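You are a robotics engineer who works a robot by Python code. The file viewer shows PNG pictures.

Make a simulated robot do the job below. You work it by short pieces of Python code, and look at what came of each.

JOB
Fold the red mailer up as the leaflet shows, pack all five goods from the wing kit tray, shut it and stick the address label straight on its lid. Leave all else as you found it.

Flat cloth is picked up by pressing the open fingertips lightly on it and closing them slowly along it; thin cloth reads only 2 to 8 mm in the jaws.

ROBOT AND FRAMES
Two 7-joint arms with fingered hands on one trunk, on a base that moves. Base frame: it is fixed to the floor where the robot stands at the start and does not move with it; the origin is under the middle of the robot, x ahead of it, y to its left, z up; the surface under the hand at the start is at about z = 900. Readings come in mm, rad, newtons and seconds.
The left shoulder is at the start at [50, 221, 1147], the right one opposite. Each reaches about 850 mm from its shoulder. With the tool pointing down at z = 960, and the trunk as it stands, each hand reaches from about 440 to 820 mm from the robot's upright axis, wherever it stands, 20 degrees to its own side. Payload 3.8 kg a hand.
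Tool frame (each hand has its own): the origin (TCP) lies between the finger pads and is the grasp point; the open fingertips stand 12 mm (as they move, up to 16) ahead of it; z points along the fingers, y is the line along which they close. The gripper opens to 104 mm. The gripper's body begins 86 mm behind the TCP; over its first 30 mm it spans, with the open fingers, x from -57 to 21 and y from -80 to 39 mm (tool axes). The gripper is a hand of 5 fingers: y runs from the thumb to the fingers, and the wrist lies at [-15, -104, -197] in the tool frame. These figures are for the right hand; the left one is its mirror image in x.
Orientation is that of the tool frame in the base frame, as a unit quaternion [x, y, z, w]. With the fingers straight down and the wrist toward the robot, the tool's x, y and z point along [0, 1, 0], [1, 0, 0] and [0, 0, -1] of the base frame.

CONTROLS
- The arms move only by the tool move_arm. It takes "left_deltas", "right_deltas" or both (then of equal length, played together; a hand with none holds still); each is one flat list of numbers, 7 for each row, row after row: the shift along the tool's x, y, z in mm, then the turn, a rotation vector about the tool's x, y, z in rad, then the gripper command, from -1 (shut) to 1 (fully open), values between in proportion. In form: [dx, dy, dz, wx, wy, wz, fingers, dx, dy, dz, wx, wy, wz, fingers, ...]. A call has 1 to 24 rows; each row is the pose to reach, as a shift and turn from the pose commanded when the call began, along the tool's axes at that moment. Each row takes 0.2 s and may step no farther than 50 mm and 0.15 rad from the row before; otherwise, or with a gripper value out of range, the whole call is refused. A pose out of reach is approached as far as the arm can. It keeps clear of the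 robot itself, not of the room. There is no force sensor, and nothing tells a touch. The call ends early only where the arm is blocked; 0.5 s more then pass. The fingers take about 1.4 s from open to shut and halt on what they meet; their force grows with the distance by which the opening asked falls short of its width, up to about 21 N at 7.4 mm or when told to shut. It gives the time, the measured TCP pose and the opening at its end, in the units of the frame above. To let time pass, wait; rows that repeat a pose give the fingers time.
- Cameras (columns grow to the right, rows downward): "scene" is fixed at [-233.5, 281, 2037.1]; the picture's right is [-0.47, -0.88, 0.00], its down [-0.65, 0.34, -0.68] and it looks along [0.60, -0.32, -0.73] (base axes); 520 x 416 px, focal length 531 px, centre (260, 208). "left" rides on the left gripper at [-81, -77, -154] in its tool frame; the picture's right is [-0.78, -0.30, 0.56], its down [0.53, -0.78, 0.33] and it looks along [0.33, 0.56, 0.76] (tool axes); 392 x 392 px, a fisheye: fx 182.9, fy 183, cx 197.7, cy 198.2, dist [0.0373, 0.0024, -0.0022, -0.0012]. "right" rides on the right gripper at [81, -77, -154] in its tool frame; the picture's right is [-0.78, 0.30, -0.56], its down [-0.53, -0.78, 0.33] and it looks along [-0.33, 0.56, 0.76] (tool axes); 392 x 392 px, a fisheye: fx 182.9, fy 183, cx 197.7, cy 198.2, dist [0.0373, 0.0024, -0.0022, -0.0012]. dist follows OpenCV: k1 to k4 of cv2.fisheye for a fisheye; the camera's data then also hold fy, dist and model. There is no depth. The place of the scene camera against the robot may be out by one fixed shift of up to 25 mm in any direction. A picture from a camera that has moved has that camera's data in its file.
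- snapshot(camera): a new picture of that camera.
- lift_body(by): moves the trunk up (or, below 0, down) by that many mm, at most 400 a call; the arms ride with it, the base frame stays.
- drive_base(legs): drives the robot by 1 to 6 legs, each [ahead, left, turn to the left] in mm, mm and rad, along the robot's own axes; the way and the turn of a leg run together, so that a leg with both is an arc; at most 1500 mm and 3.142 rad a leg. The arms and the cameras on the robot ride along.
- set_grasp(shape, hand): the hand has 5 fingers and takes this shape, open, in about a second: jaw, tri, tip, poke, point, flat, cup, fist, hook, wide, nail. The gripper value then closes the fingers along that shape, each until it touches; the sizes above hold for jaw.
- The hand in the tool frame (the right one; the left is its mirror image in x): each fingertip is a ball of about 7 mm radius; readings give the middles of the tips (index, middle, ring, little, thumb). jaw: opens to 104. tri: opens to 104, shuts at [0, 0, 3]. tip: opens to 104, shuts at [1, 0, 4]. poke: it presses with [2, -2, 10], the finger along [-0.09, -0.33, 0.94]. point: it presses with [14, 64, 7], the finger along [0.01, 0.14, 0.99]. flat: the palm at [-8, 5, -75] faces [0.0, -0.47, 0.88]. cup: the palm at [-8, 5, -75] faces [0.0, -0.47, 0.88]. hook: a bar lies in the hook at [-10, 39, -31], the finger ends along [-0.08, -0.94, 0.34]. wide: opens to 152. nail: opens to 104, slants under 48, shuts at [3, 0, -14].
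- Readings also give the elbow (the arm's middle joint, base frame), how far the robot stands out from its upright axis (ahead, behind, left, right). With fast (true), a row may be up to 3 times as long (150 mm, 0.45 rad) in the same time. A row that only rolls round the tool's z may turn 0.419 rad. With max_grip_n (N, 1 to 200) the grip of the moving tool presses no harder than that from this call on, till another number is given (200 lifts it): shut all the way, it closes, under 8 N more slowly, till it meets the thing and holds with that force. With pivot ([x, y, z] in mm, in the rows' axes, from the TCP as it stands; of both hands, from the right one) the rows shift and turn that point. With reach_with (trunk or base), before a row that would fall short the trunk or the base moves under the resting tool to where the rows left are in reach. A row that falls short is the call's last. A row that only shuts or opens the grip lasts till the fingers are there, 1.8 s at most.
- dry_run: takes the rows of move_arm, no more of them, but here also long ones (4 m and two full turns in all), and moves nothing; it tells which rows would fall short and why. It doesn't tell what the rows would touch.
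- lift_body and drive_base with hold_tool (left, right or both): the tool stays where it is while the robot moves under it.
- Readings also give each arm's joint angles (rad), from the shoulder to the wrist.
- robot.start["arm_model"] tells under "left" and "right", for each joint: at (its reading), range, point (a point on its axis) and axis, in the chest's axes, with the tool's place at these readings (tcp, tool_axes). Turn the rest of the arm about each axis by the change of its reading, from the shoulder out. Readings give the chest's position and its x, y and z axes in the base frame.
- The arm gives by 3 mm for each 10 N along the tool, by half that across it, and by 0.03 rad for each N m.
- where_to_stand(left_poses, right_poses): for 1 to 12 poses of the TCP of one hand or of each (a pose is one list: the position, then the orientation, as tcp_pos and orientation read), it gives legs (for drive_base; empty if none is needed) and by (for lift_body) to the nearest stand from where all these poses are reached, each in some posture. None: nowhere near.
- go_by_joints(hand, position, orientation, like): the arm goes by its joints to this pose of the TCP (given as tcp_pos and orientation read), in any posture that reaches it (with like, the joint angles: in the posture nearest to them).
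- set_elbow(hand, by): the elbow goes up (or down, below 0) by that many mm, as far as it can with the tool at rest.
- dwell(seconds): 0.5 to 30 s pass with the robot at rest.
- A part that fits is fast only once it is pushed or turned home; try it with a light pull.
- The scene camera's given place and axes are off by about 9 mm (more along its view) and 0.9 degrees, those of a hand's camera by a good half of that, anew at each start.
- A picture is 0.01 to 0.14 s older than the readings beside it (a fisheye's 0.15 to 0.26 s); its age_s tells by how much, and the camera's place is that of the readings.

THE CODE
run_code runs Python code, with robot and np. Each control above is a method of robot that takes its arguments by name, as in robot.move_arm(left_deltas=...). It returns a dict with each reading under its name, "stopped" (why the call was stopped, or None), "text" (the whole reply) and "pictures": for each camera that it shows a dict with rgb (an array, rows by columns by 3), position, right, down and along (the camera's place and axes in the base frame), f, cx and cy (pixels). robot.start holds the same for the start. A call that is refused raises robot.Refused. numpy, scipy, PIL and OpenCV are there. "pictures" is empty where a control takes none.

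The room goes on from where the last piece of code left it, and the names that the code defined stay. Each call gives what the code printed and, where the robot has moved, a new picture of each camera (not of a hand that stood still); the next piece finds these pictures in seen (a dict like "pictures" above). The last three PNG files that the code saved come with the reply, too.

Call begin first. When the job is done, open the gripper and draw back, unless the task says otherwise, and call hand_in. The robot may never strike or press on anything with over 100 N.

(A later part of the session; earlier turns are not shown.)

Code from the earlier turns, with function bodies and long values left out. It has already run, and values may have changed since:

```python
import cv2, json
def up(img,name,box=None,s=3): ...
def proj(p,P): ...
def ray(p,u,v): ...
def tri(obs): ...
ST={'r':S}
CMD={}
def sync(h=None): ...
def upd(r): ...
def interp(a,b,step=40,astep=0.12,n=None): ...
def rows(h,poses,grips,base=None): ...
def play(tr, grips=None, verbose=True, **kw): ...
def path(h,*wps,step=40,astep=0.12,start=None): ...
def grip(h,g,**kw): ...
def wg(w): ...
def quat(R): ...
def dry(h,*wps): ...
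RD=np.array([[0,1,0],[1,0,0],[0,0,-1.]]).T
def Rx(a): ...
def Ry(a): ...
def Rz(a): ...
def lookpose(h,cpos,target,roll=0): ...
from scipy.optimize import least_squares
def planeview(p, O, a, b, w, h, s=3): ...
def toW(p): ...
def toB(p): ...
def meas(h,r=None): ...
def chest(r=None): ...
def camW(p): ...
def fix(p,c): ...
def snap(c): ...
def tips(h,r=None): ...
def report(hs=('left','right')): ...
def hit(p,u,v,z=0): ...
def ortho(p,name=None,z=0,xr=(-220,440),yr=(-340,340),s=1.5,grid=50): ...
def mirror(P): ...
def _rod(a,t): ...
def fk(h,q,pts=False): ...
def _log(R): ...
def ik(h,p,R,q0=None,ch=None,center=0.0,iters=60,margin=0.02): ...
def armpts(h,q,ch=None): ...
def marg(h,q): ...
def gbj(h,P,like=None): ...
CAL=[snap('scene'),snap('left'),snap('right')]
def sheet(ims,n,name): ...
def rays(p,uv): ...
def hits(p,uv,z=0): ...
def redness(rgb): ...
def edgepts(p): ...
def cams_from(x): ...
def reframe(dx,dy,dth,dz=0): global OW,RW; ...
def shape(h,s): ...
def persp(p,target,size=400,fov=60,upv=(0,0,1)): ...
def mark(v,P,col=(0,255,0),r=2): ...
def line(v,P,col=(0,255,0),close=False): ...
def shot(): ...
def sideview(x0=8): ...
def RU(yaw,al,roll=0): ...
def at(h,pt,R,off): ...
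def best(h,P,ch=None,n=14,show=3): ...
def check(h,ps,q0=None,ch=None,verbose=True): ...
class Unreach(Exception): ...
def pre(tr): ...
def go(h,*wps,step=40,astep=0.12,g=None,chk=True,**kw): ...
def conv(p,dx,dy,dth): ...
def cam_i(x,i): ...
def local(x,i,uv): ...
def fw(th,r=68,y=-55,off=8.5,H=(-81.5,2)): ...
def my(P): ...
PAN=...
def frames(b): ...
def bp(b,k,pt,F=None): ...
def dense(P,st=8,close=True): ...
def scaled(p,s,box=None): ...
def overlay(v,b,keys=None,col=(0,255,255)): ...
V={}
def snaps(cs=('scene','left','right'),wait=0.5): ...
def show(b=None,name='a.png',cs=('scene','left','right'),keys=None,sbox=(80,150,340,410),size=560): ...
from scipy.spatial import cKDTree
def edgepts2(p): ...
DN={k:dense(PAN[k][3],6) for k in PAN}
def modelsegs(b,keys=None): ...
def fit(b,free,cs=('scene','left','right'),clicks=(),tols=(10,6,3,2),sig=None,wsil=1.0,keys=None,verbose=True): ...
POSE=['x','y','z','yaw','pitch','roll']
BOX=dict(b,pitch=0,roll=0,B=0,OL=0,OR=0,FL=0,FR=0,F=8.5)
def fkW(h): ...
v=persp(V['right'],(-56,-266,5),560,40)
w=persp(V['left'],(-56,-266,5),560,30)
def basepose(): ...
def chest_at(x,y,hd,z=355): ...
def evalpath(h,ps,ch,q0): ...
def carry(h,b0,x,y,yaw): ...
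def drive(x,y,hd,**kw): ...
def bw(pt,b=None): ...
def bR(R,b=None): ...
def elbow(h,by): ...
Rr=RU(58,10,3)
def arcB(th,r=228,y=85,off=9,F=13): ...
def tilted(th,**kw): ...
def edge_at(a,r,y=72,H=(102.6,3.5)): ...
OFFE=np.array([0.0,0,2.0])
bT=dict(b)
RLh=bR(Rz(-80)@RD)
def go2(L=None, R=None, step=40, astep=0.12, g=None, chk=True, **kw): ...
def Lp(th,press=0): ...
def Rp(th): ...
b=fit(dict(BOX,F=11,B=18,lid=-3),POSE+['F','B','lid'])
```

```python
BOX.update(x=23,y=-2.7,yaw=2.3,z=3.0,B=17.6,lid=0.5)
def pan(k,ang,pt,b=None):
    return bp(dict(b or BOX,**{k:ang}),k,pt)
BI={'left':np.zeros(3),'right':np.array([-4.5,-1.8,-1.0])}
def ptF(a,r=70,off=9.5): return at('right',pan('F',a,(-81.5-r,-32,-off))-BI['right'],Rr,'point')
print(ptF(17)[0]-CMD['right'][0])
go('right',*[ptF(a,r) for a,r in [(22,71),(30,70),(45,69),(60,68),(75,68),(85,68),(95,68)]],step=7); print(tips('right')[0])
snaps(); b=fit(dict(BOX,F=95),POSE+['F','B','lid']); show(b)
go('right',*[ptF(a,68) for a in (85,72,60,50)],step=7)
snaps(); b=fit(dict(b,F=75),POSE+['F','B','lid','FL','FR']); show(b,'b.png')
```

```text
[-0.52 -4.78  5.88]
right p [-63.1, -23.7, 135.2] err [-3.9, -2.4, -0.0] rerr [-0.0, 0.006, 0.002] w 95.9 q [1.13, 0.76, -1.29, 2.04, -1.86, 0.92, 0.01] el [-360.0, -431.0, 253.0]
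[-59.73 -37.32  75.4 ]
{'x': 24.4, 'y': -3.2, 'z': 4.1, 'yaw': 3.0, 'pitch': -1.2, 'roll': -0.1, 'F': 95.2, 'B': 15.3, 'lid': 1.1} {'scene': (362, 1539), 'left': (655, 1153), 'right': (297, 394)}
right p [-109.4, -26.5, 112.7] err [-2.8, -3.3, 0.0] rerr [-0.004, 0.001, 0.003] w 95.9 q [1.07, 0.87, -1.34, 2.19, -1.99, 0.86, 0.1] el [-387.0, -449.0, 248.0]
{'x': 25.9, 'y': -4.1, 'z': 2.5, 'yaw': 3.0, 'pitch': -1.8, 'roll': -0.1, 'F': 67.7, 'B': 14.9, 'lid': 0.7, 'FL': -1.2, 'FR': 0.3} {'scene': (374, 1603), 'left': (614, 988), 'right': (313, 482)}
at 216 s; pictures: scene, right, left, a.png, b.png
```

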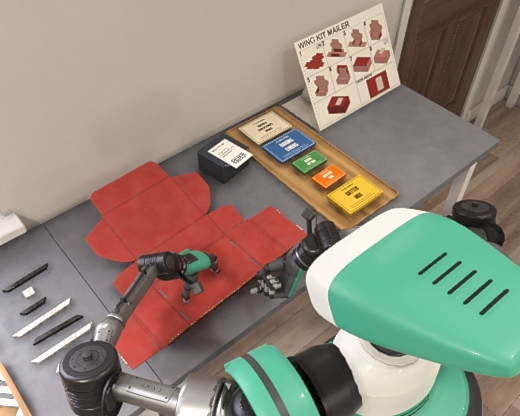

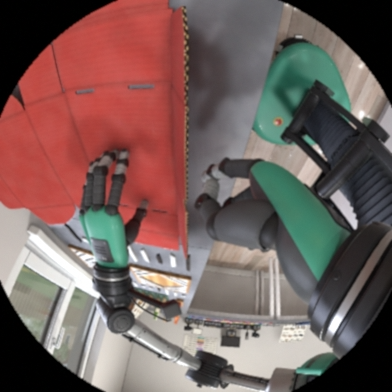

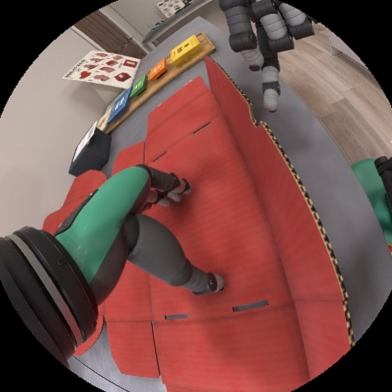

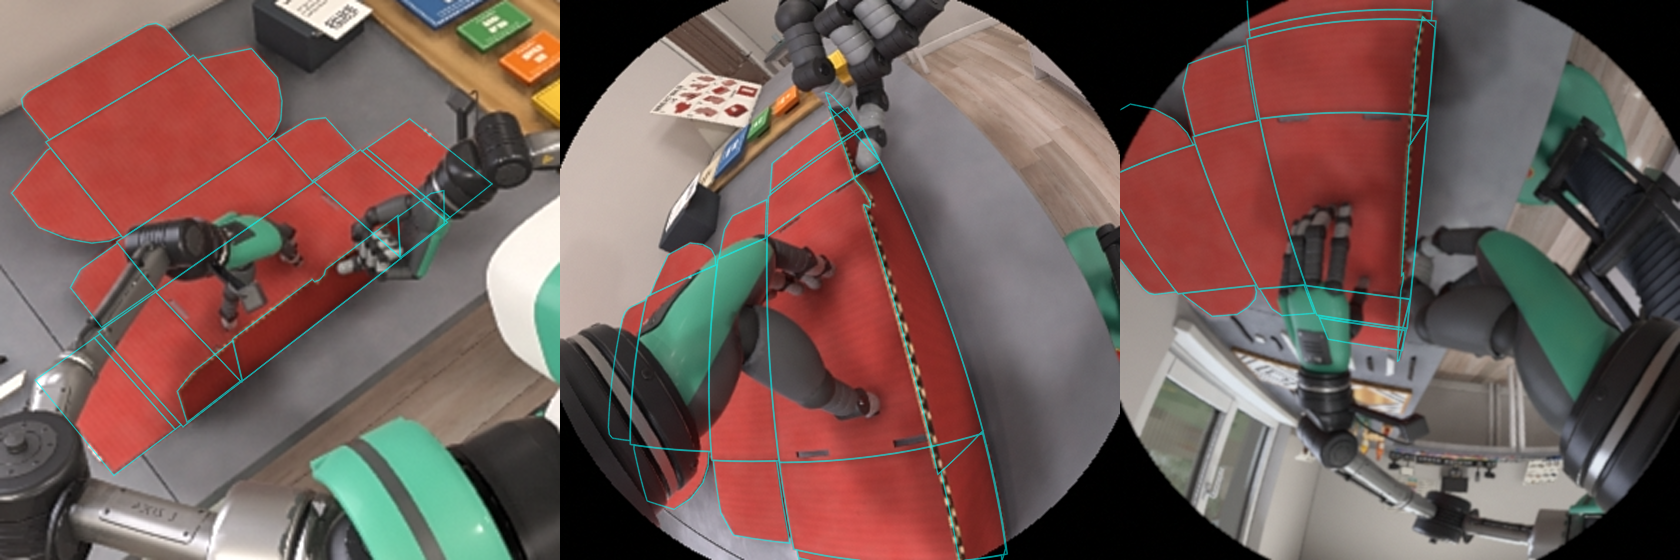

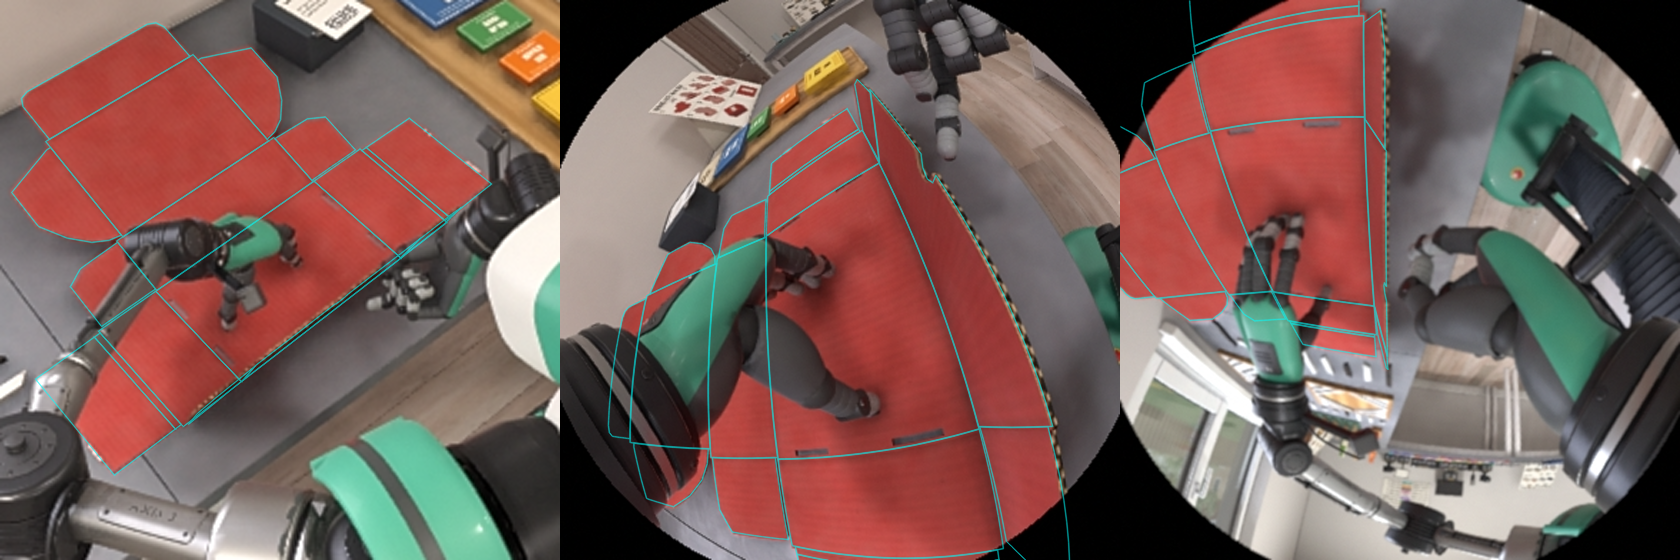

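```python
BOX.update(x=24.5,y=-3.3,yaw=3.0,z=3.0,B=17,lid=0.5,F=66)
RLh=bR(Rz(-84)@RD)
go('left',CMD['left'][0]+[0,0,15],(bw((17,22,26)),RLh),bw((17,22,7.5)),step=12)
go('right',*[ptF(a,67) for a in (60,75,90,100,110,119)],step=7); print(tips('right')[0])
snaps(); b=fit(dict(BOX,F=119),['x','y','z','yaw','F','B']); show(b)
go('right',*[ptF(a,68) for a in (110,100,85,70,62)],step=7)
snaps(); b=fit(dict(b,F=88),['x','y','z','yaw','F','B']); show(b,'b.png')
```

```text
left p [40.7, 19.7, 13.3] err [0.3, 0.2, 5.8] rerr [-0.012, -0.006, 0.004] w 101.4 q [1.4, 0.76, -1.67, 1.42, 1.9, -0.76, -0.77] el [-186.0, 351.0, 301.0]
right p [-33.5, -22.7, 130.4] err [-3.9, -1.2, 0.5] rerr [-0.002, 0.008, 0.003] w 95.9 q [1.15, 0.7, -1.29, 1.91, -1.82, 0.91, -0.06] el [-345.0, -417.0, 253.0]
[-31.24 -37.49  69.79]
{'x': 26.0, 'y': -5.5, 'z': 4.2, 'yaw': 3.4, 'F': 116.3, 'B': 17.1} {'scene': (367, 1673), 'left': (423, 870), 'right': (315, 432)}
right p [-95.6, -25.8, 121.6] err [-1.6, -0.9, -0.6] rerr [-0.004, -0.002, 0.002] w 0.0 q [1.08, 0.84, -1.31, 2.15, -1.95, 0.89, 0.08] el [-382.0, -444.0, 249.0]
{'x': 27.3, 'y': -6.9, 'z': 3.1, 'yaw': 3.6, 'F': 80.0, 'B': 17.4} {'scene': (349, 1568), 'left': (572, 1000), 'right': (332, 486)}
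at 228 s; pictures: scene, right, left, a.png, b.png
```

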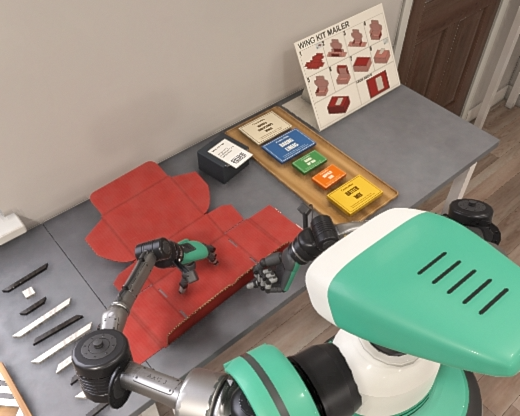

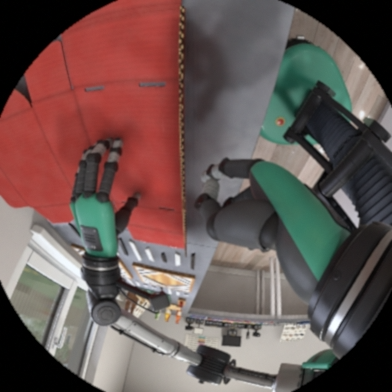

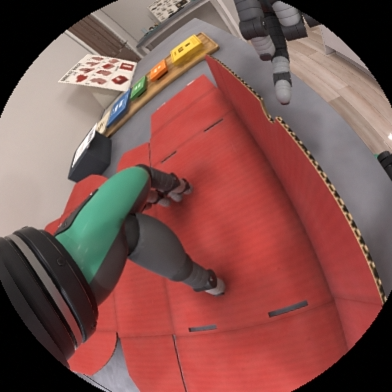

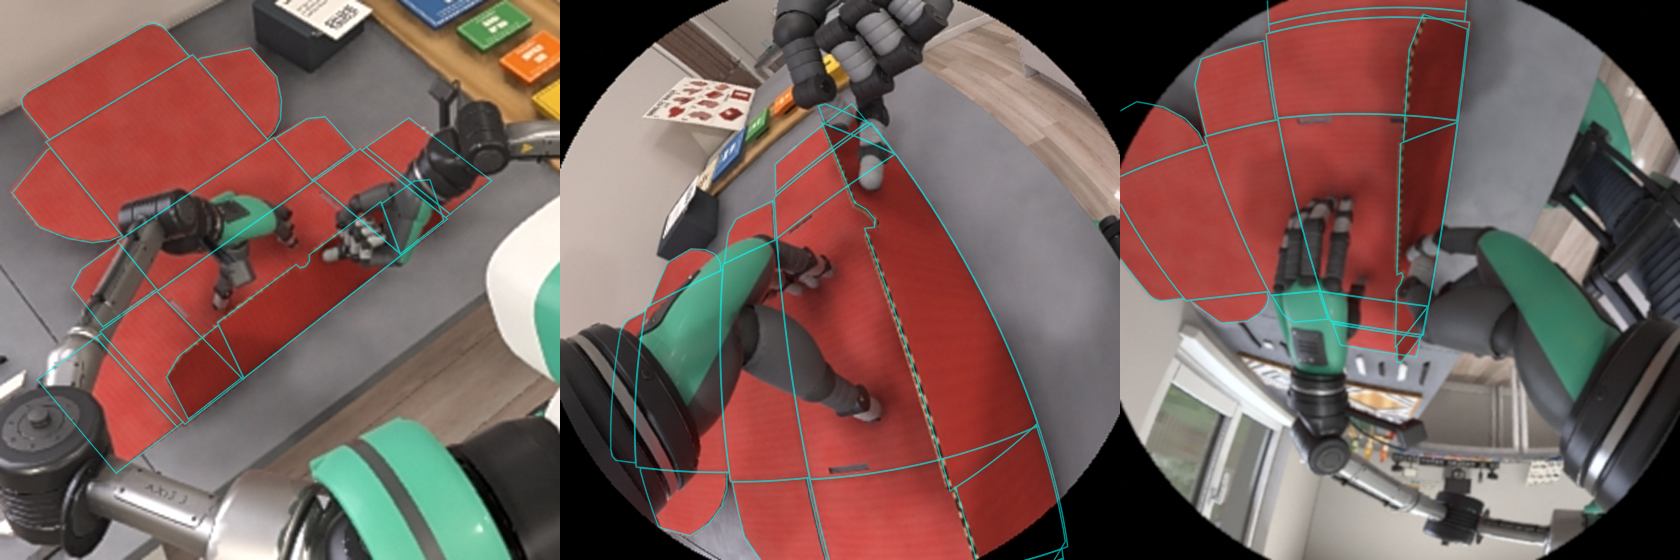

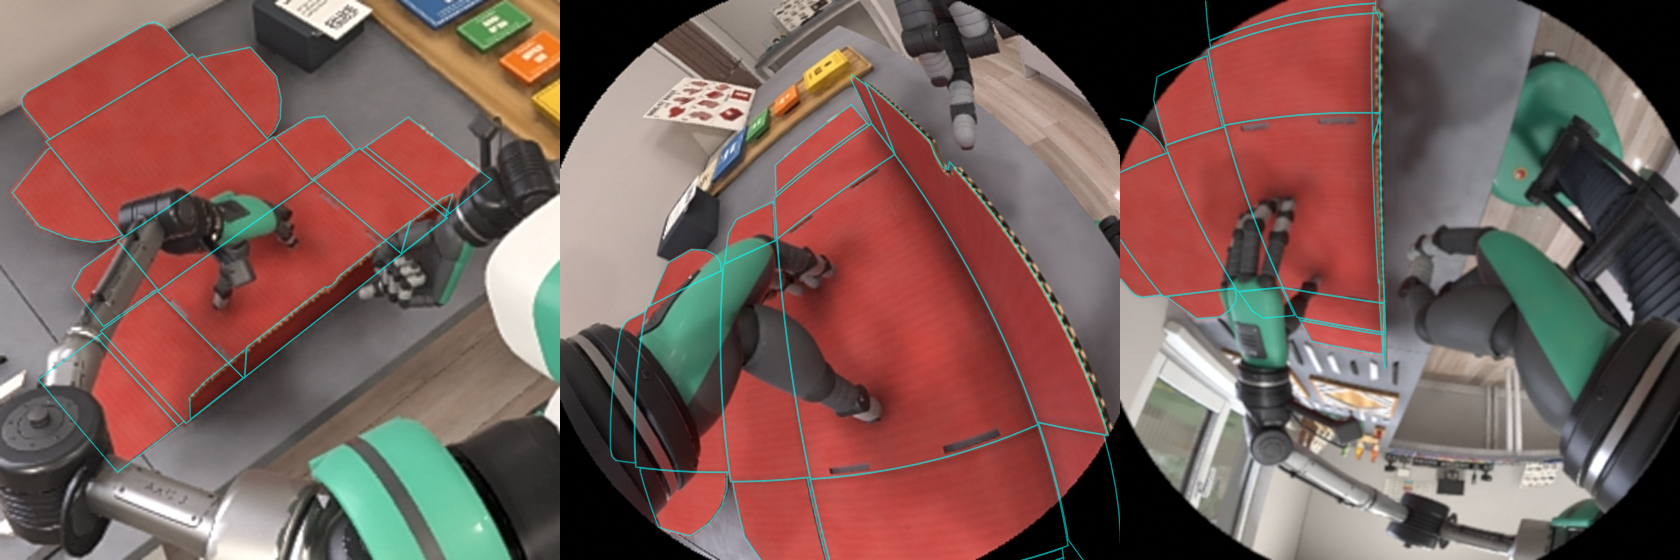

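```python
TH=3.0
def facepts(b,k,pts,F,cpos):
    R,t=F[k]; P=bp(b,k,pts,F); n=R[:,2]; return P+n*(TH/2)*np.sign((cpos-P.mean(0))@n)
SGN={}
def modelsegs(b,keys=None,c=None,fresh=False):
    F=frames(b); A=[];B=[]
    for k in keys or PAN:
        P=bp(b,k,DN[k],F); n=F[k][0][:,2]
        if fresh: SGN[c,k]=np.sign((V[c]['position']-P.mean(0))@n)
        P=P+n*TH/2*SGN[c,k]; A.append(P[:-1]);B.append(P[1:])
    return np.vstack(A),np.vstack(B)
def fit(b,free,cs=('scene','left','right'),clicks=(),tols=(10,6,3,2),sig=None,wsil=1.0,keys=None,verbose=True):
    b=dict(b); E={c:edgepts2(V[c]) for c in cs}; x0=np.array([b[k] for k in free],float); x=x0.copy()
    sg=np.array([(sig or {}).get(k,{'x':15,'y':15,'z':6,'yaw':5,'pitch':4,'roll':4}.get(k,25)) for k in free],float)
    for tol in tols:
        b.update(zip(free,x)); AS={}
        for c in cs:
            A,B=modelsegs(b,keys,c,True)
            a,bb=proj(V[c],A),proj(V[c],B); ok=np.where((np.abs(a)<3000).all(1)&(np.abs(bb)<3000).all(1))[0]
            if len(ok)==0: AS[c]=(E[c][:0],ok); continue
            T=np.linspace(0.1,0.9,4); mid=np.vstack([a[ok]*(1-t)+bb[ok]*t for t in T]); d,i=cKDTree(mid).query(E[c]); m=d<tol+0.7
            AS[c]=(E[c][m],ok[i[m]%len(ok)])
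        def res(x):
            bb_=dict(b); bb_.update(zip(free,x)); out=[]
            for c in cs:
                A,B=modelsegs(bb_,keys,c)
                e,i=AS[c]; a,q=proj(V[c],A[i]),proj(V[c],B[i]); t=q-a; t/=np.linalg.norm(t,axis=1)[:,None]+1e-9
                r=(e-a)[:,0]*t[:,1]-(e-a)[:,1]*t[:,0]; s=tol/3
                out.append(wsil*0.4*np.sign(r)*s*np.sqrt(np.log1p((r/s)**2)))
            F=frames(bb_)
            for c,k,pt,uv in clicks: out.append(2*(proj(V[c],bp(bb_,k,pt,F))-uv))
            return np.concatenate(out+[(x-x0)/sg])
        x=least_squares(res,x,max_nfev=12).x
    b.update(zip(free,[float(v) for v in x]))
    if verbose: print({k:round(b[k],1) for k in free},{c:(len(AS[c][0]),len(E[c])) for c in cs})
    return b
def overlay(v,b,keys=None,col=(0,255,255)):
    F=frames(b); ov=v['rgb'].copy()
    for k in keys or PAN:
        uv=proj(v,facepts(b,k,dense(PAN[k][3]),F,v['position'])); ok=(np.abs(uv)<5000).all(1)
        for i in range(len(uv)-1):
            if ok[i] and ok[i+1]: cv2.line(ov,tuple((uv[i]*8).round().astype(int).tolist()),tuple((uv[i+1]*8).round().astype(int).tolist()),col,1,cv2.LINE_AA,3)
    v['rgb']=cv2.addWeighted(v['rgb'],0.4,ov,0.6,0); return v
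b=fit(dict(b,z=1.5),['x','y','z','yaw','F','B']); BOX.update(b)
BI['right']=np.array([-3.5,-1.2,0.])
go('right',*[ptF(a,67) for a in (75,90,100,110,120,128)],step=7); print(tips('right')[0])
snaps(); b=fit(dict(BOX,F=128),['x','y','z','yaw','F','B'])
go('right',*[ptF(a,68) for a in (120,110,100,85,70)],step=7)
snaps(); b=fit(dict(b,F=88),['x','y','z','yaw','F','B']); show(b,'b.png')
```

```text
{'x': 26.9, 'y': -6.6, 'z': 2.3, 'yaw': 3.6, 'F': 79.2, 'B': 17.3} {'scene': (350, 1568), 'left': (576, 1000), 'right': (341, 486)}
right p [-22.6, -27.7, 122.8] err [-4.3, -2.2, -0.8] rerr [-0.0, 0.006, 0.002] w 96.2 q [1.16, 0.69, -1.3, 1.87, -1.79, 0.9, -0.1] el [-343.0, -416.0, 248.0]
[-20.41 -41.51  63.82]
{'x': 25.6, 'y': -6.8, 'z': 3.6, 'yaw': 3.7, 'F': 127.8, 'B': 17.2} {'scene': (370, 1657), 'left': (411, 759), 'right': (316, 444)}
right p [-86.8, -30.4, 124.0] err [-2.7, -0.9, -1.6] rerr [-0.003, -0.001, 0.001] w 96.2 q [1.1, 0.84, -1.31, 2.13, -1.91, 0.89, 0.05] el [-379.0, -444.0, 250.0]
{'x': 26.9, 'y': -8.8, 'z': 2.4, 'yaw': 3.6, 'F': 88.8, 'B': 17.3} {'scene': (350, 1580), 'left': (608, 981), 'right': (233, 365)}
at 235 s; pictures: scene, right, b.png
```

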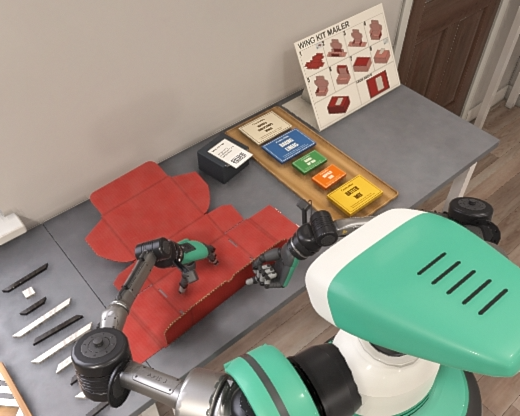

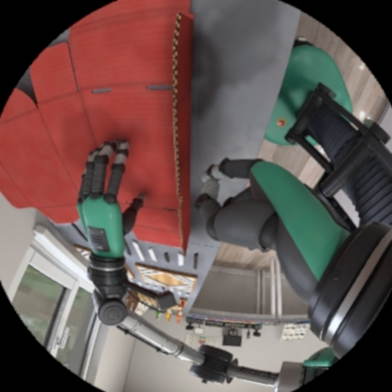

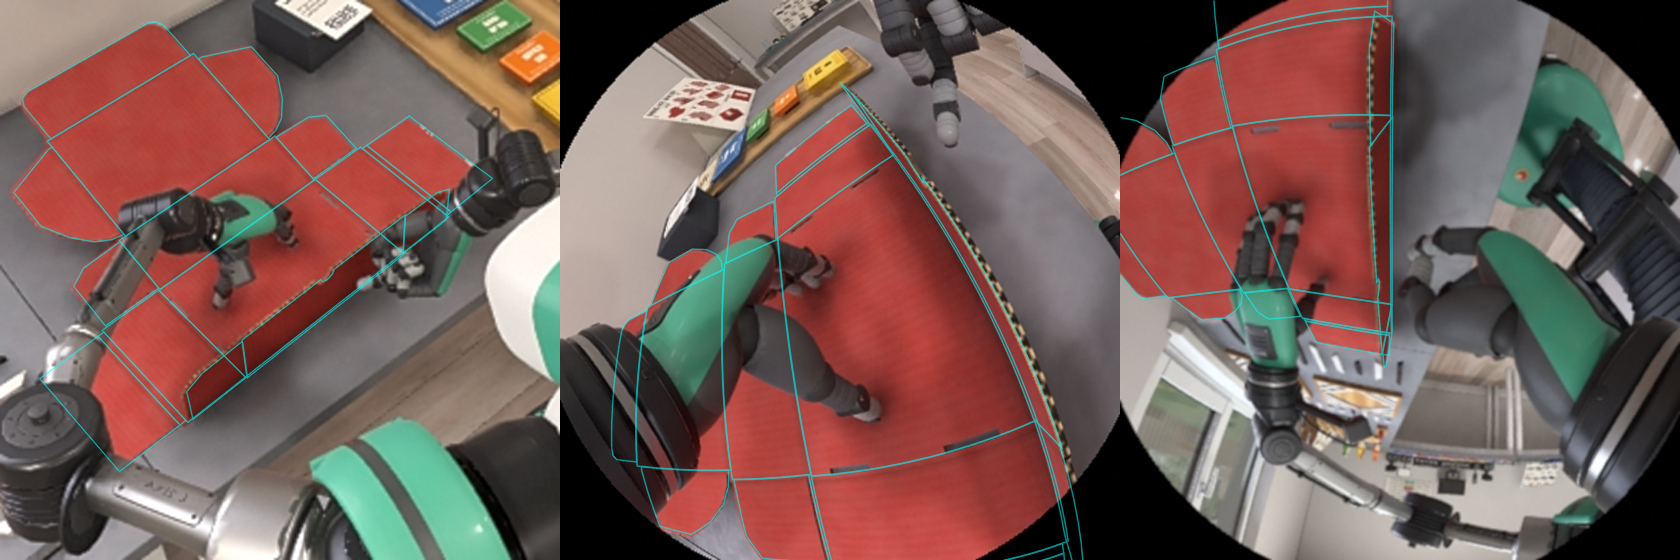

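```python
BOX.update(b); BOX.update(y=-7.5,z=2.2)
go('right',at('right',(-105,-60,130),Rr,'point'),at('right',(-40,-260,150),RU(65,10,3),'point'))
Rt=Ry(16)@Rz(-87)@RD
tl=np.array(ST['r']['left_fingertips'])@Rt.T; print(tl)
go('left',CMD['left'][0]+[0,0,15],(bw((-35,0,24)),bR(Rt)),bw((-62,0,21)),step=10)
print(tips('left'))
b0=dict(BOX); go('left',bw((-69,0,21)),step=3,verbose=False); go('left',carry('left',b0,-57,-8,0),step=6,astep=0.02)
snaps(); b=fit(dict(BOX,x=-55,y=-8,yaw=0),['x','y','z','yaw','F','B'],tols=(14,8,4,2)); show(b)
```

```text
right p [-49.6, -247.1, 211.5] err [-4.7, -1.5, -1.2] rerr [0.0, -0.002, 0.001] w 96.2 q [1.16, 1.15, -1.02, 1.76, -1.16, 1.22, -0.81] el [-449.0, -493.0, 303.0]
[[ -3.55 -58.23  -2.  ]
 [ 12.81 -58.04  -6.69]
 [ 29.96 -58.55  -8.38]
 [ 49.2  -54.78   5.66]
 [ -2.95  59.05  -1.24]]
left p [-35.8, -12.4, 21.9] err [-0.9, -1.0, 0.9] rerr [-0.003, -0.002, -0.002] w 104.1 q [1.4, 0.72, -1.68, 1.48, 2.06, -0.91, -0.68] el [-178.0, 343.0, 299.0]
[[-35.79 -70.79  20.06]
 [-19.21 -69.76  14.4 ]
 [ -2.31 -69.06  13.76]
 [ 16.62 -64.07  27.83]
 [-42.43  46.31  20.49]]
left p [-125.8, -7.7, 20.5] err [0.2, 0.3, -0.5] rerr [0.005, -0.002, 0.002] w 104.2 q [1.43, 0.86, -1.77, 1.84, 1.92, -0.8, -0.51] el [-200.0, 379.0, 308.0]
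{'x': -55.2, 'y': -6.9, 'z': 2.2, 'yaw': 0.4, 'F': 89.3, 'B': 16.4} {'scene': (415, 1626), 'left': (560, 889), 'right': (322, 384)}
at 245 s; pictures: scene, right, left, a.png
```

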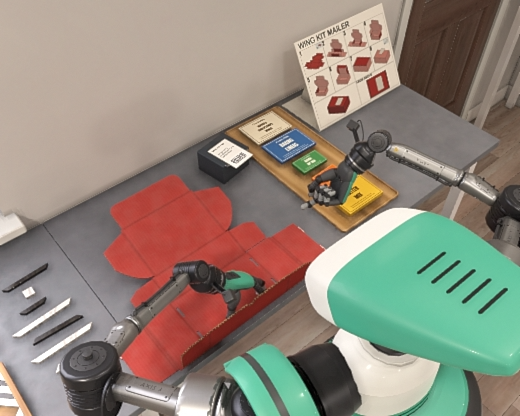

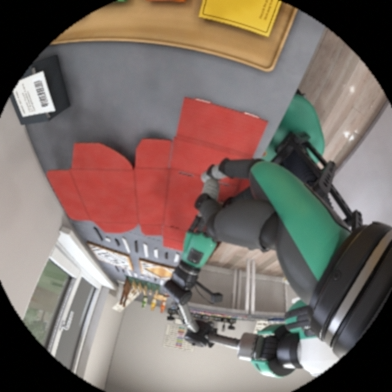

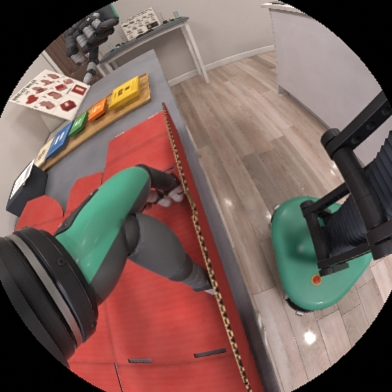

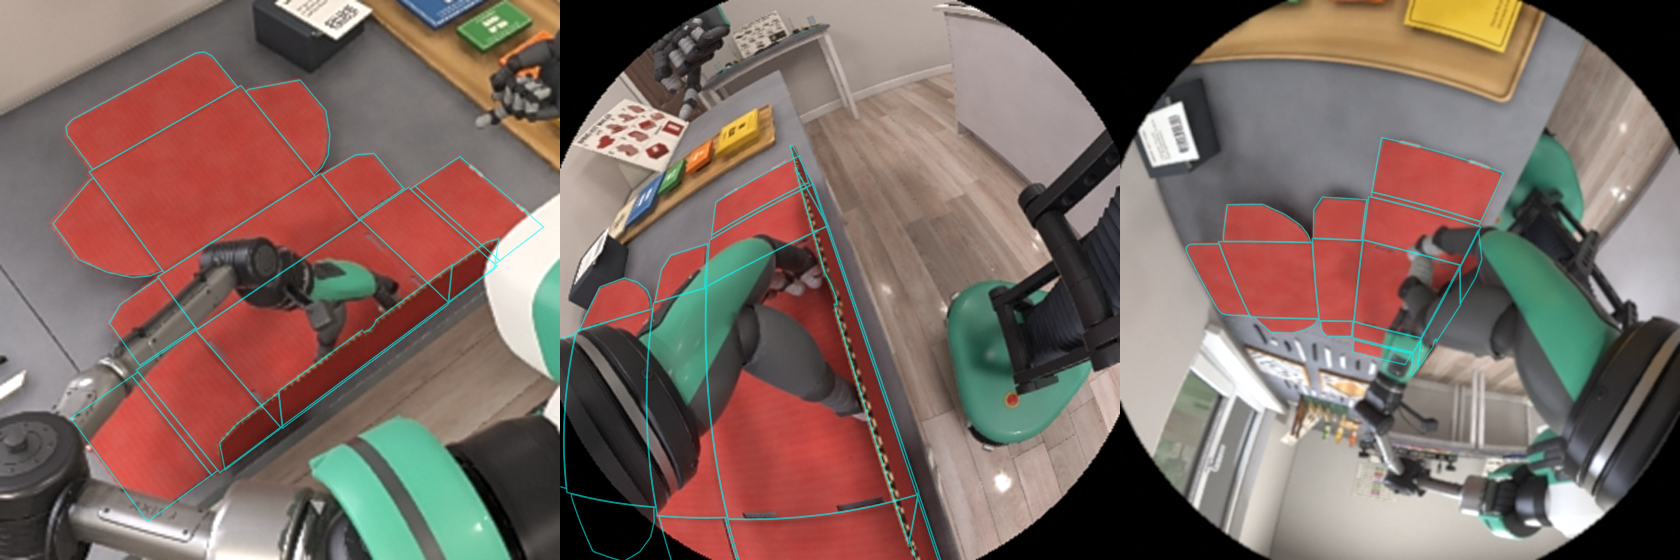

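```python
BOX.update(b)
def chain(ps,rs,st=9):
    out=[]
    for a,b_,ra,rb in zip(ps[:-1],ps[1:],rs[:-1],rs[1:]):
        a=np.array(a,float);b_=np.array(b_,float); n=max(1,int(np.linalg.norm(b_-a)/st))
        out+=[np.r_[a+(b_-a)*i/n,ra+(rb-ra)*i/n] for i in range(n)]
    return out+[np.r_[np.array(ps[-1],float),rs[-1]]]
def handmodel(shape,w=104):
    f=w/104; L=lambda a,b_:a+(b_-a)*f; M={}
    curl=lambda x,dz=0:chain([(x,31,-78+dz),(x,24,-33+dz),(x,0,-36+dz),(x,-7,-54+dz)],[10,8.5,7.5,7])
    if shape in('jaw','tri'):
        M['index']=chain([(6,29,-77),(6,L(19,48),-33),(6,L(11,57),-10),(6,L(7,59),3)],[10,8.5,7.5,7.3])
        M['middle']=chain([(-11,33,-80),(-11,L(28,60),L(-34,-42)),(-11,L(15,61),-11),(-11,L(7,59),4)],[10,8.5,7.5,7.3])
        if shape=='jaw':
            M['ring']=chain([(-28,30,-80),(-28,L(24,53),-36),(-28,L(14,59),-14),(-28,L(8,60),0)],[10,8.5,7.5,7.3])
            M['little']=chain([(-45,22,-82),(-44,L(25,45),-46),(-43,L(20,55),-30),(-42,L(10,57),L(-12,-19))],[10,8.5,7.5,7.3])
        else: M['curl']=curl(-26)+curl(-41,-4)
        M['thumb']=chain([(8,-28,-98),(6,L(-24,-34),-74),(2,L(-28,-44),-50),(0,L(-15,-56),-17),(0,L(-8,-60),2)],[14,15,10,8,7.3])
    elif shape=='point':
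        M['index']=chain([(8,29,-77),(11,56,-39),(13,62,-14),(14,63,0)],[10,8.5,7.5,7.3]); M['curl']=curl(-10)+curl(-26)+curl(-41,-4)
        M['thumb']=chain([(8,-28,-98),(12,-21,-74),(14,-18,-50),(17,11,-25),(17,31,-27)],[14,15,10,8.5,7.3])
    elif shape=='poke':
        M['index']=chain([(6,29,-77),(4,16,-33),(3,5,-12),(2,0.7,4)],[10,8.5,7.5,7.3]); M['curl']=curl(-10,3)+curl(-26)+curl(-41,-4)
        M['thumb']=chain([(8,-28,-98),(8,-35,-74),(8,-46,-53),(8,-22,-26),(7,-3,-41)],[14,15,10,8.5,7.3])
    M['palm']=[s for x in (6,-17,-42) for s in chain([(x,20,-88),(x,-5,-99),(x,-30,-112),(x*0.7-5,-55,-132)],[13,17,19,22],14)]
    M['wrist']=chain([(-15,-72,-154),(-15,-104,-197)],[40,50],20)
    M['cam']=chain([(20,-80,-165),(70,-85,-172)],[8,8])+[np.r_[88,-86,-168,24]]
    return {k:np.array(v) for k,v in M.items()}
def handpts(h,P,shape,w=104):
    out={}
    for k,v in handmodel(shape,w).items():
        c=v[:,:3]*([-1,1,1] if h=='left' else 1); out[k]=np.c_[c@P[1].T+P[0],v[:,3]]
    return out
def polydist(poly,Q):
    poly=np.array(poly,float); a=poly; b_=np.roll(poly,-1,0); d=b_-a
    t=np.clip(((Q[:,None,:2]-a)*d).sum(2)/(d*d).sum(1),0,1); e=np.linalg.norm(Q[:,None,:2]-(a+t[...,None]*d),axis=2).min(1)
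    cr=((a[:,1]>Q[:,None,1])!=(b_[:,1]>Q[:,None,1]))&(Q[:,None,0]<a[:,0]+(Q[:,None,1]-a[:,1])*d[:,0]/np.where(d[:,1]==0,1e-9,d[:,1]))
    e[cr.sum(1)%2==1]=0; return np.hypot(e,Q[:,2])-TH/2
OBST={'tray':((10,460),(-610,-385),62),'disp':((285,420),(-360,-235),90),'slats':((-150,350),(300,600),15)}
def clear(H,b,lim=8,extra=None):
    F=frames(b); out={}
    for k,S_ in H.items():
        for pk in PAN:
            R,t=F[pk]; d=(polydist(PAN[pk][3],(S_[:,:3]-t)@R)-S_[:,3]).min()
            if d<lim: out[k+'-'+pk]=round(float(d),1)
        m=S_[:,0]+S_[:,3]*0.7>-151.5
        if m.any() and (S_[m,2]-S_[m,3]).min()<lim: out[k+'-table']=round(float((S_[m,2]-S_[m,3]).min()),1)
        for on,(xr,yr,zt) in OBST.items():
            q=S_[:,:3]; d=np.linalg.norm(q-np.clip(q,[xr[0],yr[0],-50],[xr[1],yr[1],zt]),axis=1)-S_[:,3]
            if d.min()<lim+10: out[k+'-'+on]=round(float(d.min()),1)
        for ek,E_ in (extra or {}).items():
            d=(np.linalg.norm(S_[:,None,:3]-E_[None,:,:3],axis=2)-S_[:,None,3]-E_[None,:,3]).min()
            if d<lim+15: out[k+'-other '+ek]=round(float(d),1)
    return out
def withar(H,h,q,ch=None):
    A=armpts(h,q,ch); H=dict(H); H['forearm']=np.array(chain([A[5],A[3]],[32,36],25)+[np.r_[A[3],58]]); return H
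# locate the tray on the map
snaps(('right',)); ortho(V['scene'],'a.png',z=10,xr=(-200,520),yr=(-700,400),s=1.2)
def fork(th,r,roll,yaw=84,al=3,ins=56,lidb=0,w=34):
    # fingers' inner plane under the lid at radius r; th = lid line angle
    bb=dict(BOX,B=th,lid=0); c=bp(bb,'lid',(81.5+r,-186+ins,-1.5))
    R=Ry(-roll)@RU(yaw,al,0); return (c-R@np.array([-11,w/2,3.]),R)
ST1=[(16.4,188,10),(25,180,20),(35,165,32),(48,148,46),(62,138,60),(78,132,74),(92,130,84)]
for th,r,ro in ST1:
    P=fork(th,r,ro); print(th,P[0],clear(handpts('right',P,'jaw',34),dict(BOX,B=th)))
qL=ST['r']['left_joint angles'];qR=ST['r']['right_joint angles']
for bx,hd,z in [(-500,8,355),(-480,10,355),(-500,8,270),(-480,10,270),(-490,15,270),(-490,15,320)]:
  for by in (-60,0,60):
    ch=chest_at(bx,by,hd,z)
    print(bx,by,hd,z,round(evalpath('left',[(bw((-25,-25,12.)),Rz(-85)@RD)],ch,qL),2),round(evalpath('right',[fork(*a) for a in ST1],ch,qR),2))
```

```text
16.4 [ 215.63 -138.23   72.55] {'index-WR': 2.1, 'middle-WR': 0.6, 'ring-WR': -0.7, 'little-WR': -3.7}
25 [ 195.26 -138.36   96.66] {'index-WR': 1.8, 'middle-WR': 0.6, 'ring-WR': -0.3, 'little-WR': -2.2}
35 [ 163.31 -138.56  115.8 ] {'index-WR': 1.3, 'middle-WR': 0.5, 'ring-WR': 0.2, 'little-WR': -1.2}
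48 [ 122.54 -138.83  130.77] {'index-WR': 0.9, 'middle-WR': 0.3, 'ring-WR': 0.4, 'little-WR': -0.8}
62 [  83.91 -139.09  141.17] {'index-WR': 0.9, 'middle-WR': 0.2, 'ring-WR': 0.3, 'little-WR': -0.9}
78 [  42.67 -139.36  146.01] {'index-WR': 1.3, 'middle-WR': 0.2, 'ring-WR': -0.4, 'little-WR': -2.1}
92 [   8.32 -139.6   144.6 ] {'index-WR': 2.0, 'middle-WR': 0.1, 'ring-WR': -1.7, 'little-BR': 5.4, 'little-WR': -4.4}
-500 -60 8 355 0.91 -0.24
-500 0 8 355 0.76 -0.31
-500 60 8 355 0.59 -0.47
-480 -60 10 355 0.86 0.24
-480 0 10 355 0.75 -0.04
-480 60 10 355 0.58 -0.24
-500 -60 8 270 0.74 0.42
-500 0 8 270 0.81 0.29
-500 60 8 270 0.64 -0.07
-480 -60 10 270 0.68 0.32
-480 0 10 270 0.76 0.14
-480 60 10 270 0.63 -0.04
-490 -60 15 270 0.81 0.3
-490 0 15 270 0.67 -0.11
-490 60 15 270 0.5 0.04
-490 -60 15 320 0.8 0.34
-490 0 15 320 0.65 0.19
-490 60 15 320 0.48 0.05
at 245 s; pictures: scene, a.png
```

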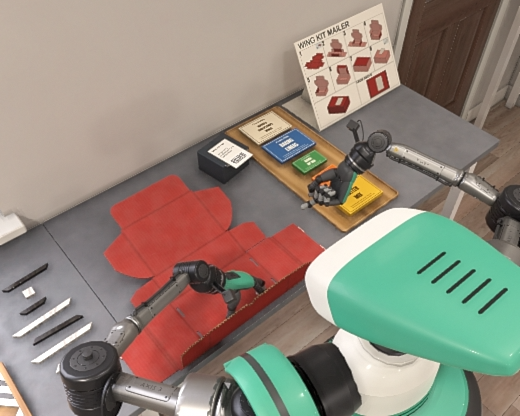

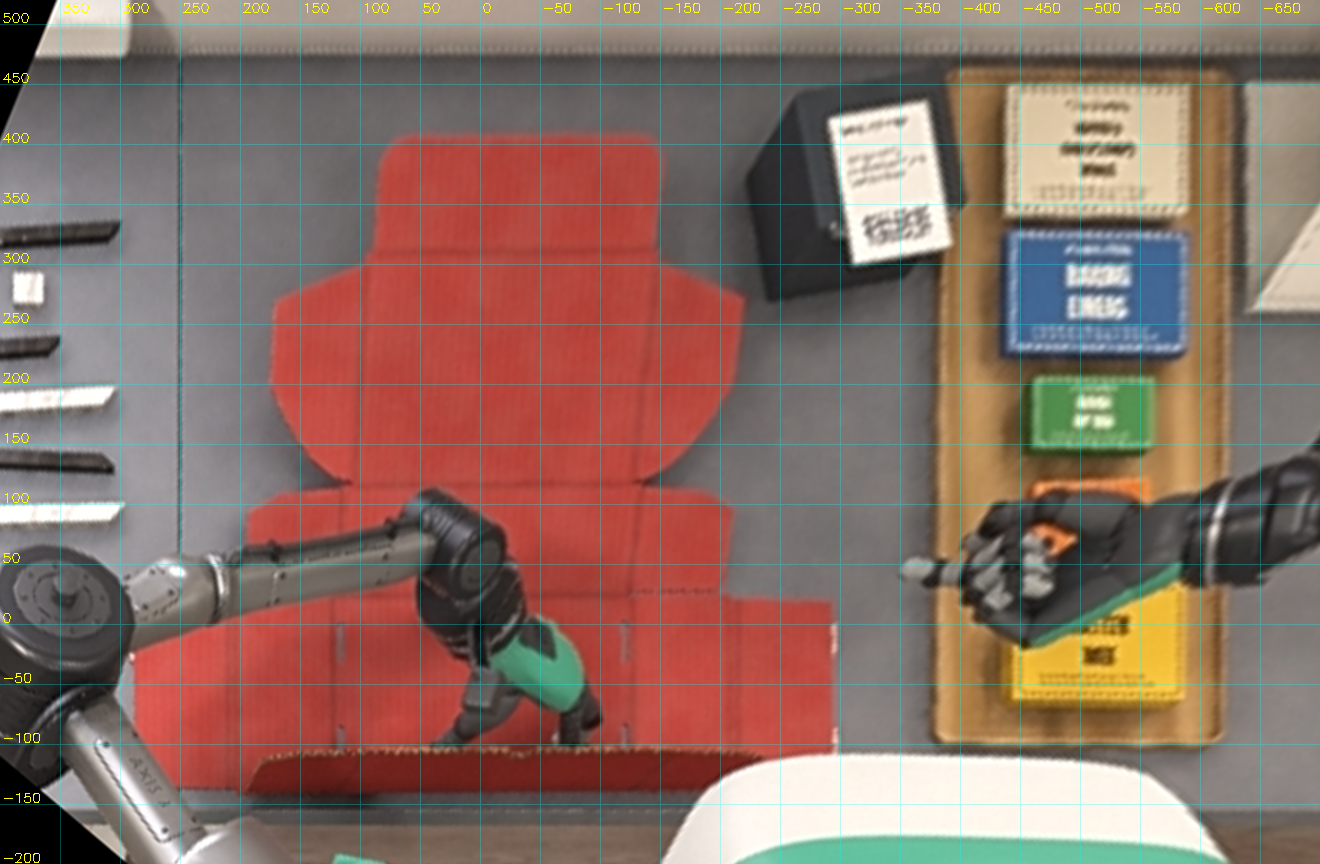

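```python
OBST={'tray':((-100,462),(-622,-378),55),'disp':((268,440),(-365,-222),95),'slats':((-150,350),(297,600),15)}
go('left',CMD['left'][0]+[25,0,10],(np.array([-70,10,230.]),Rz(-75)@RD))
go('right',at('right',(-20,-260,230),RU(65,10,3),'point'))
r=upd(robot.lift_body(by=-60)); print(r['stopped']); sync()
drive(-497,-65,11); report(); print(chest())
shape('right','jaw'); grip('right',wg(34)); print(ST['r']['right_fingertips'])
```

```text
left p [-70.9, 12.3, 229.6] err [-0.9, 2.3, -0.4] rerr [-0.004, -0.004, -0.002] w 104.1 q [1.87, 1.01, -1.62, 2.03, 1.82, -1.01, -0.11] el [-224.0, 415.0, 391.0]
right p [-28.5, -249.9, 292.5] err [-3.6, -4.3, -0.2] rerr [-0.001, 0.0, -0.001] w 96.2 q [1.37, 1.05, -1.02, 1.64, -1.13, 1.38, -0.72] el [-413.0, -480.0, 324.0]
None
base [-499.9  -59.2   11.2]
left p [-94.3, 105.9, 170.3] err [0.0, 0.0, 0.0] rerr [0.0, 0.0, 0.0] w 104.1 q [1.31, 0.92, -0.93, 2.07, 1.57, -1.34, -0.03] el [-360.0, 415.0, 235.0]
right p [44.7, -115.8, 232.3] err [0.0, 0.0, 0.0] rerr [0.0, 0.0, 0.0] w 96.2 q [1.21, 1.0, -0.73, 1.71, -1.25, 1.48, -0.65] el [-213.0, -472.0, 233.0]
(array([-499.09,  -62.12,  293.2 ]), array([[ 0.98, -0.19,  0.1 ],
       [ 0.19,  0.98,  0.02],
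       [-0.1 ,  0.  ,  1.  ]]))
right p [44.8, -116.0, 232.2] err [0.1, -0.2, -0.1] rerr [-0.0, -0.0, -0.003] w 33.5 q [1.21, 1.0, -0.73, 1.71, -1.25, 1.48, -0.65] el [-212.0, -473.0, 231.0]
[[6.1, 23.6, 4.1], [-11.5, 23.8, 4.4], [-26.4, 25.3, 0.2], [-42.3, 27.0, -12.9], [0.5, -21.9, 2.5]]
at 255 s; pictures: scene, right, left
```

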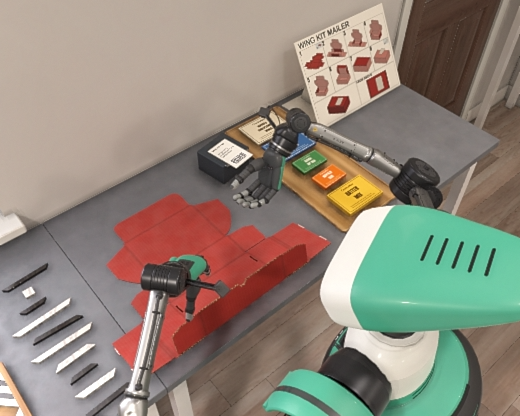

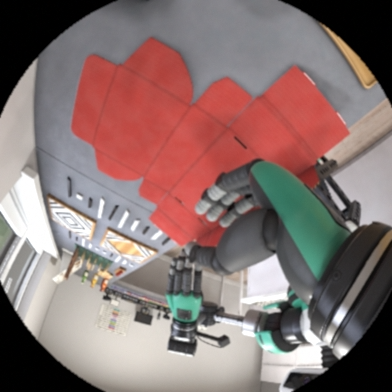

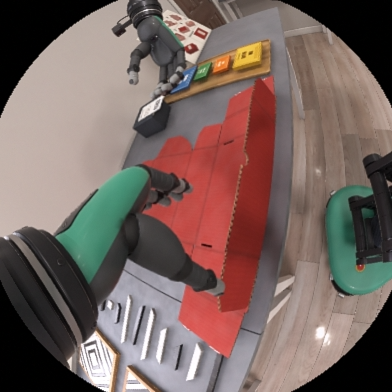

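```python
snaps(); b=fit(BOX,['x','y','z','yaw','F','B','lid']); BOX.update(b)
RLh=bR(Rz(-85)@RD)
go('left',(bw((-22,-22,130)),RLh),bw((-22,-22,26))); go('left',bw((-22,-22,8)),step=8)
BI['right']=np.zeros(3)
def fk_(th,r,ro,ins=56,gap=0,**kw):
    P=fork(th,r,ro,ins=ins,**kw); n=Ry(-th)@[0,0,1.]; return (P[0]-n*gap-BI['right'],P[1])
B0=BOX['B']
P1=fk_(B0,186,12,-22,8); P0=(P1[0]+[-20,0,90],P1[1])
for P in (P0,P1): print(clear(handpts('right',P,'jaw',34),BOX,15))
go('right',P0,P1)
snaps(); report(); print(tips('right'))
v=persp(V['right'],P1[0]+[0,30,-10],560,60); overlay(v,BOX); mark(v,tips('right')); w=persp(V['left'],P1[0],560,40); overlay(w,BOX); mark(w,tips('right'))
sheet([v['rgb'],w['rgb']],2,'a.png')
```

```text
{'x': -55.0, 'y': -6.6, 'z': 6.7, 'yaw': 0.5, 'F': 88.8, 'B': -3.8, 'lid': 28.2} {'scene': (236, 1730), 'left': (286, 512), 'right': (264, 528)}
left p [-76.7, -34.7, 27.9] err [0.1, -5.8, 1.9] rerr [-0.004, -0.002, 0.0] w 104.2 q [1.16, 0.48, -1.17, 1.74, 1.49, -1.22, -0.56] el [-285.0, 317.0, 168.0]
left p [-75.9, -30.6, 13.1] err [0.9, -1.7, 5.1] rerr [-0.016, -0.007, 0.0] w 103.5 q [1.13, 0.49, -1.18, 1.74, 1.48, -1.19, -0.6] el [-291.0, 321.0, 161.0]
{}
{'index-table': -30.9, 'middle-table': -43.4, 'ring-table': -42.1, 'little-table': -43.2, 'palm-table': -34.7, 'palm-tray': 12.9, 'wrist-tray': -14.5, 'cam-disp': 3.4}
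STOP stopped in row 9 (right hand): the arm was blocked; the commanded pose is now the measured one | ['stopped in row 9 (right hand): the arm was blocked; the commanded pose is now the measured one']
right p [219.1, -217.1, 52.8] err [-1.2, -1.6, 48.9] rerr [-0.024, 0.027, -0.013] w 29.4 q [1.19, 0.64, -0.76, 0.6, -1.33, 1.32, -1.66] el [-168.0, -383.0, 195.0]
Traceback (most recent call last):
  File "code50", line 11, in <module>
    go('right',P0,P1)
    ~~^^^^^^^^^^^^^^^
  File "code23", line 24, in go
    if not ok: raise Unreach('stopped')
               ^^^^^^^^^^^^^^^^^^^^^^^^
Unreach: stopped
at 261 s; pictures: scene, right, left
```

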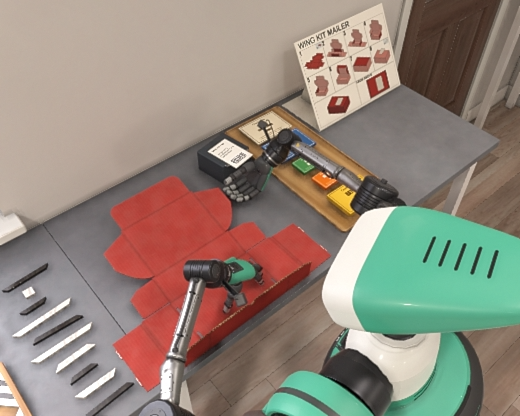

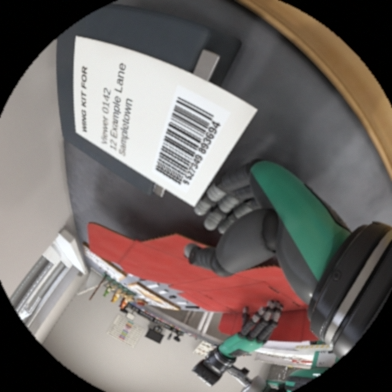

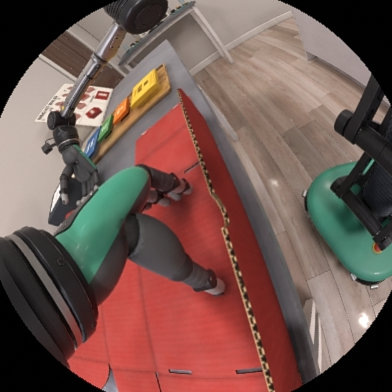

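```python
go('right',CMD['right'][0]+[-10,0,50],step=15)
snaps(); print(BOX)
b0=dict(BOX,z=2.2,B=16.4,lid=0.5); show(b0,'a.png')
b=fit(b0,['x','y','z','yaw','F','B','lid']); show(b,'b.png')
d=np.abs(V['scene']['rgb'].astype(int)-CAL[0]['rgb'].astype(int)).max(2)
sheet([scaled(V['scene'],3,(180,90,400,240))['rgb'],scaled(CAL[0],3,(180,90,400,240))['rgb']],2,'c.png')
```

```text
right p [208.7, -221.2, 90.7] err [-0.4, -4.1, -12.1] rerr [0.02, -0.023, 0.008] w 34.4 q [1.15, 0.74, -0.73, 0.81, -1.3, 1.33, -1.56] el [-177.0, -411.0, 194.0]
{'x': -54.96436611491333, 'y': -6.636689049278449, 'z': 6.743825228732989, 'yaw': 0.5072024266124233, 'pitch': 0, 'roll': 0, 'F': 88.81221568092832, 'B': -3.8044455085853848, 'FL': 0, 'FR': 0, 'BL': 0, 'BR': 0, 'lid': 28.207259298325226, 'T': 0, 'WL': 0, 'WR': 0, 'OL': 0, 'SL': 0, 'IL': 0, 'OR': 0, 'SR': 0, 'IR': 0}
{'x': -55.4, 'y': -7.4, 'z': 1.2, 'yaw': 0.4, 'F': 89.0, 'B': 16.2, 'lid': -1.0} {'scene': (452, 1802), 'left': (538, 1075), 'right': (251, 375)}
at 264 s; pictures: scene, right, a.png, b.png, c.png
```

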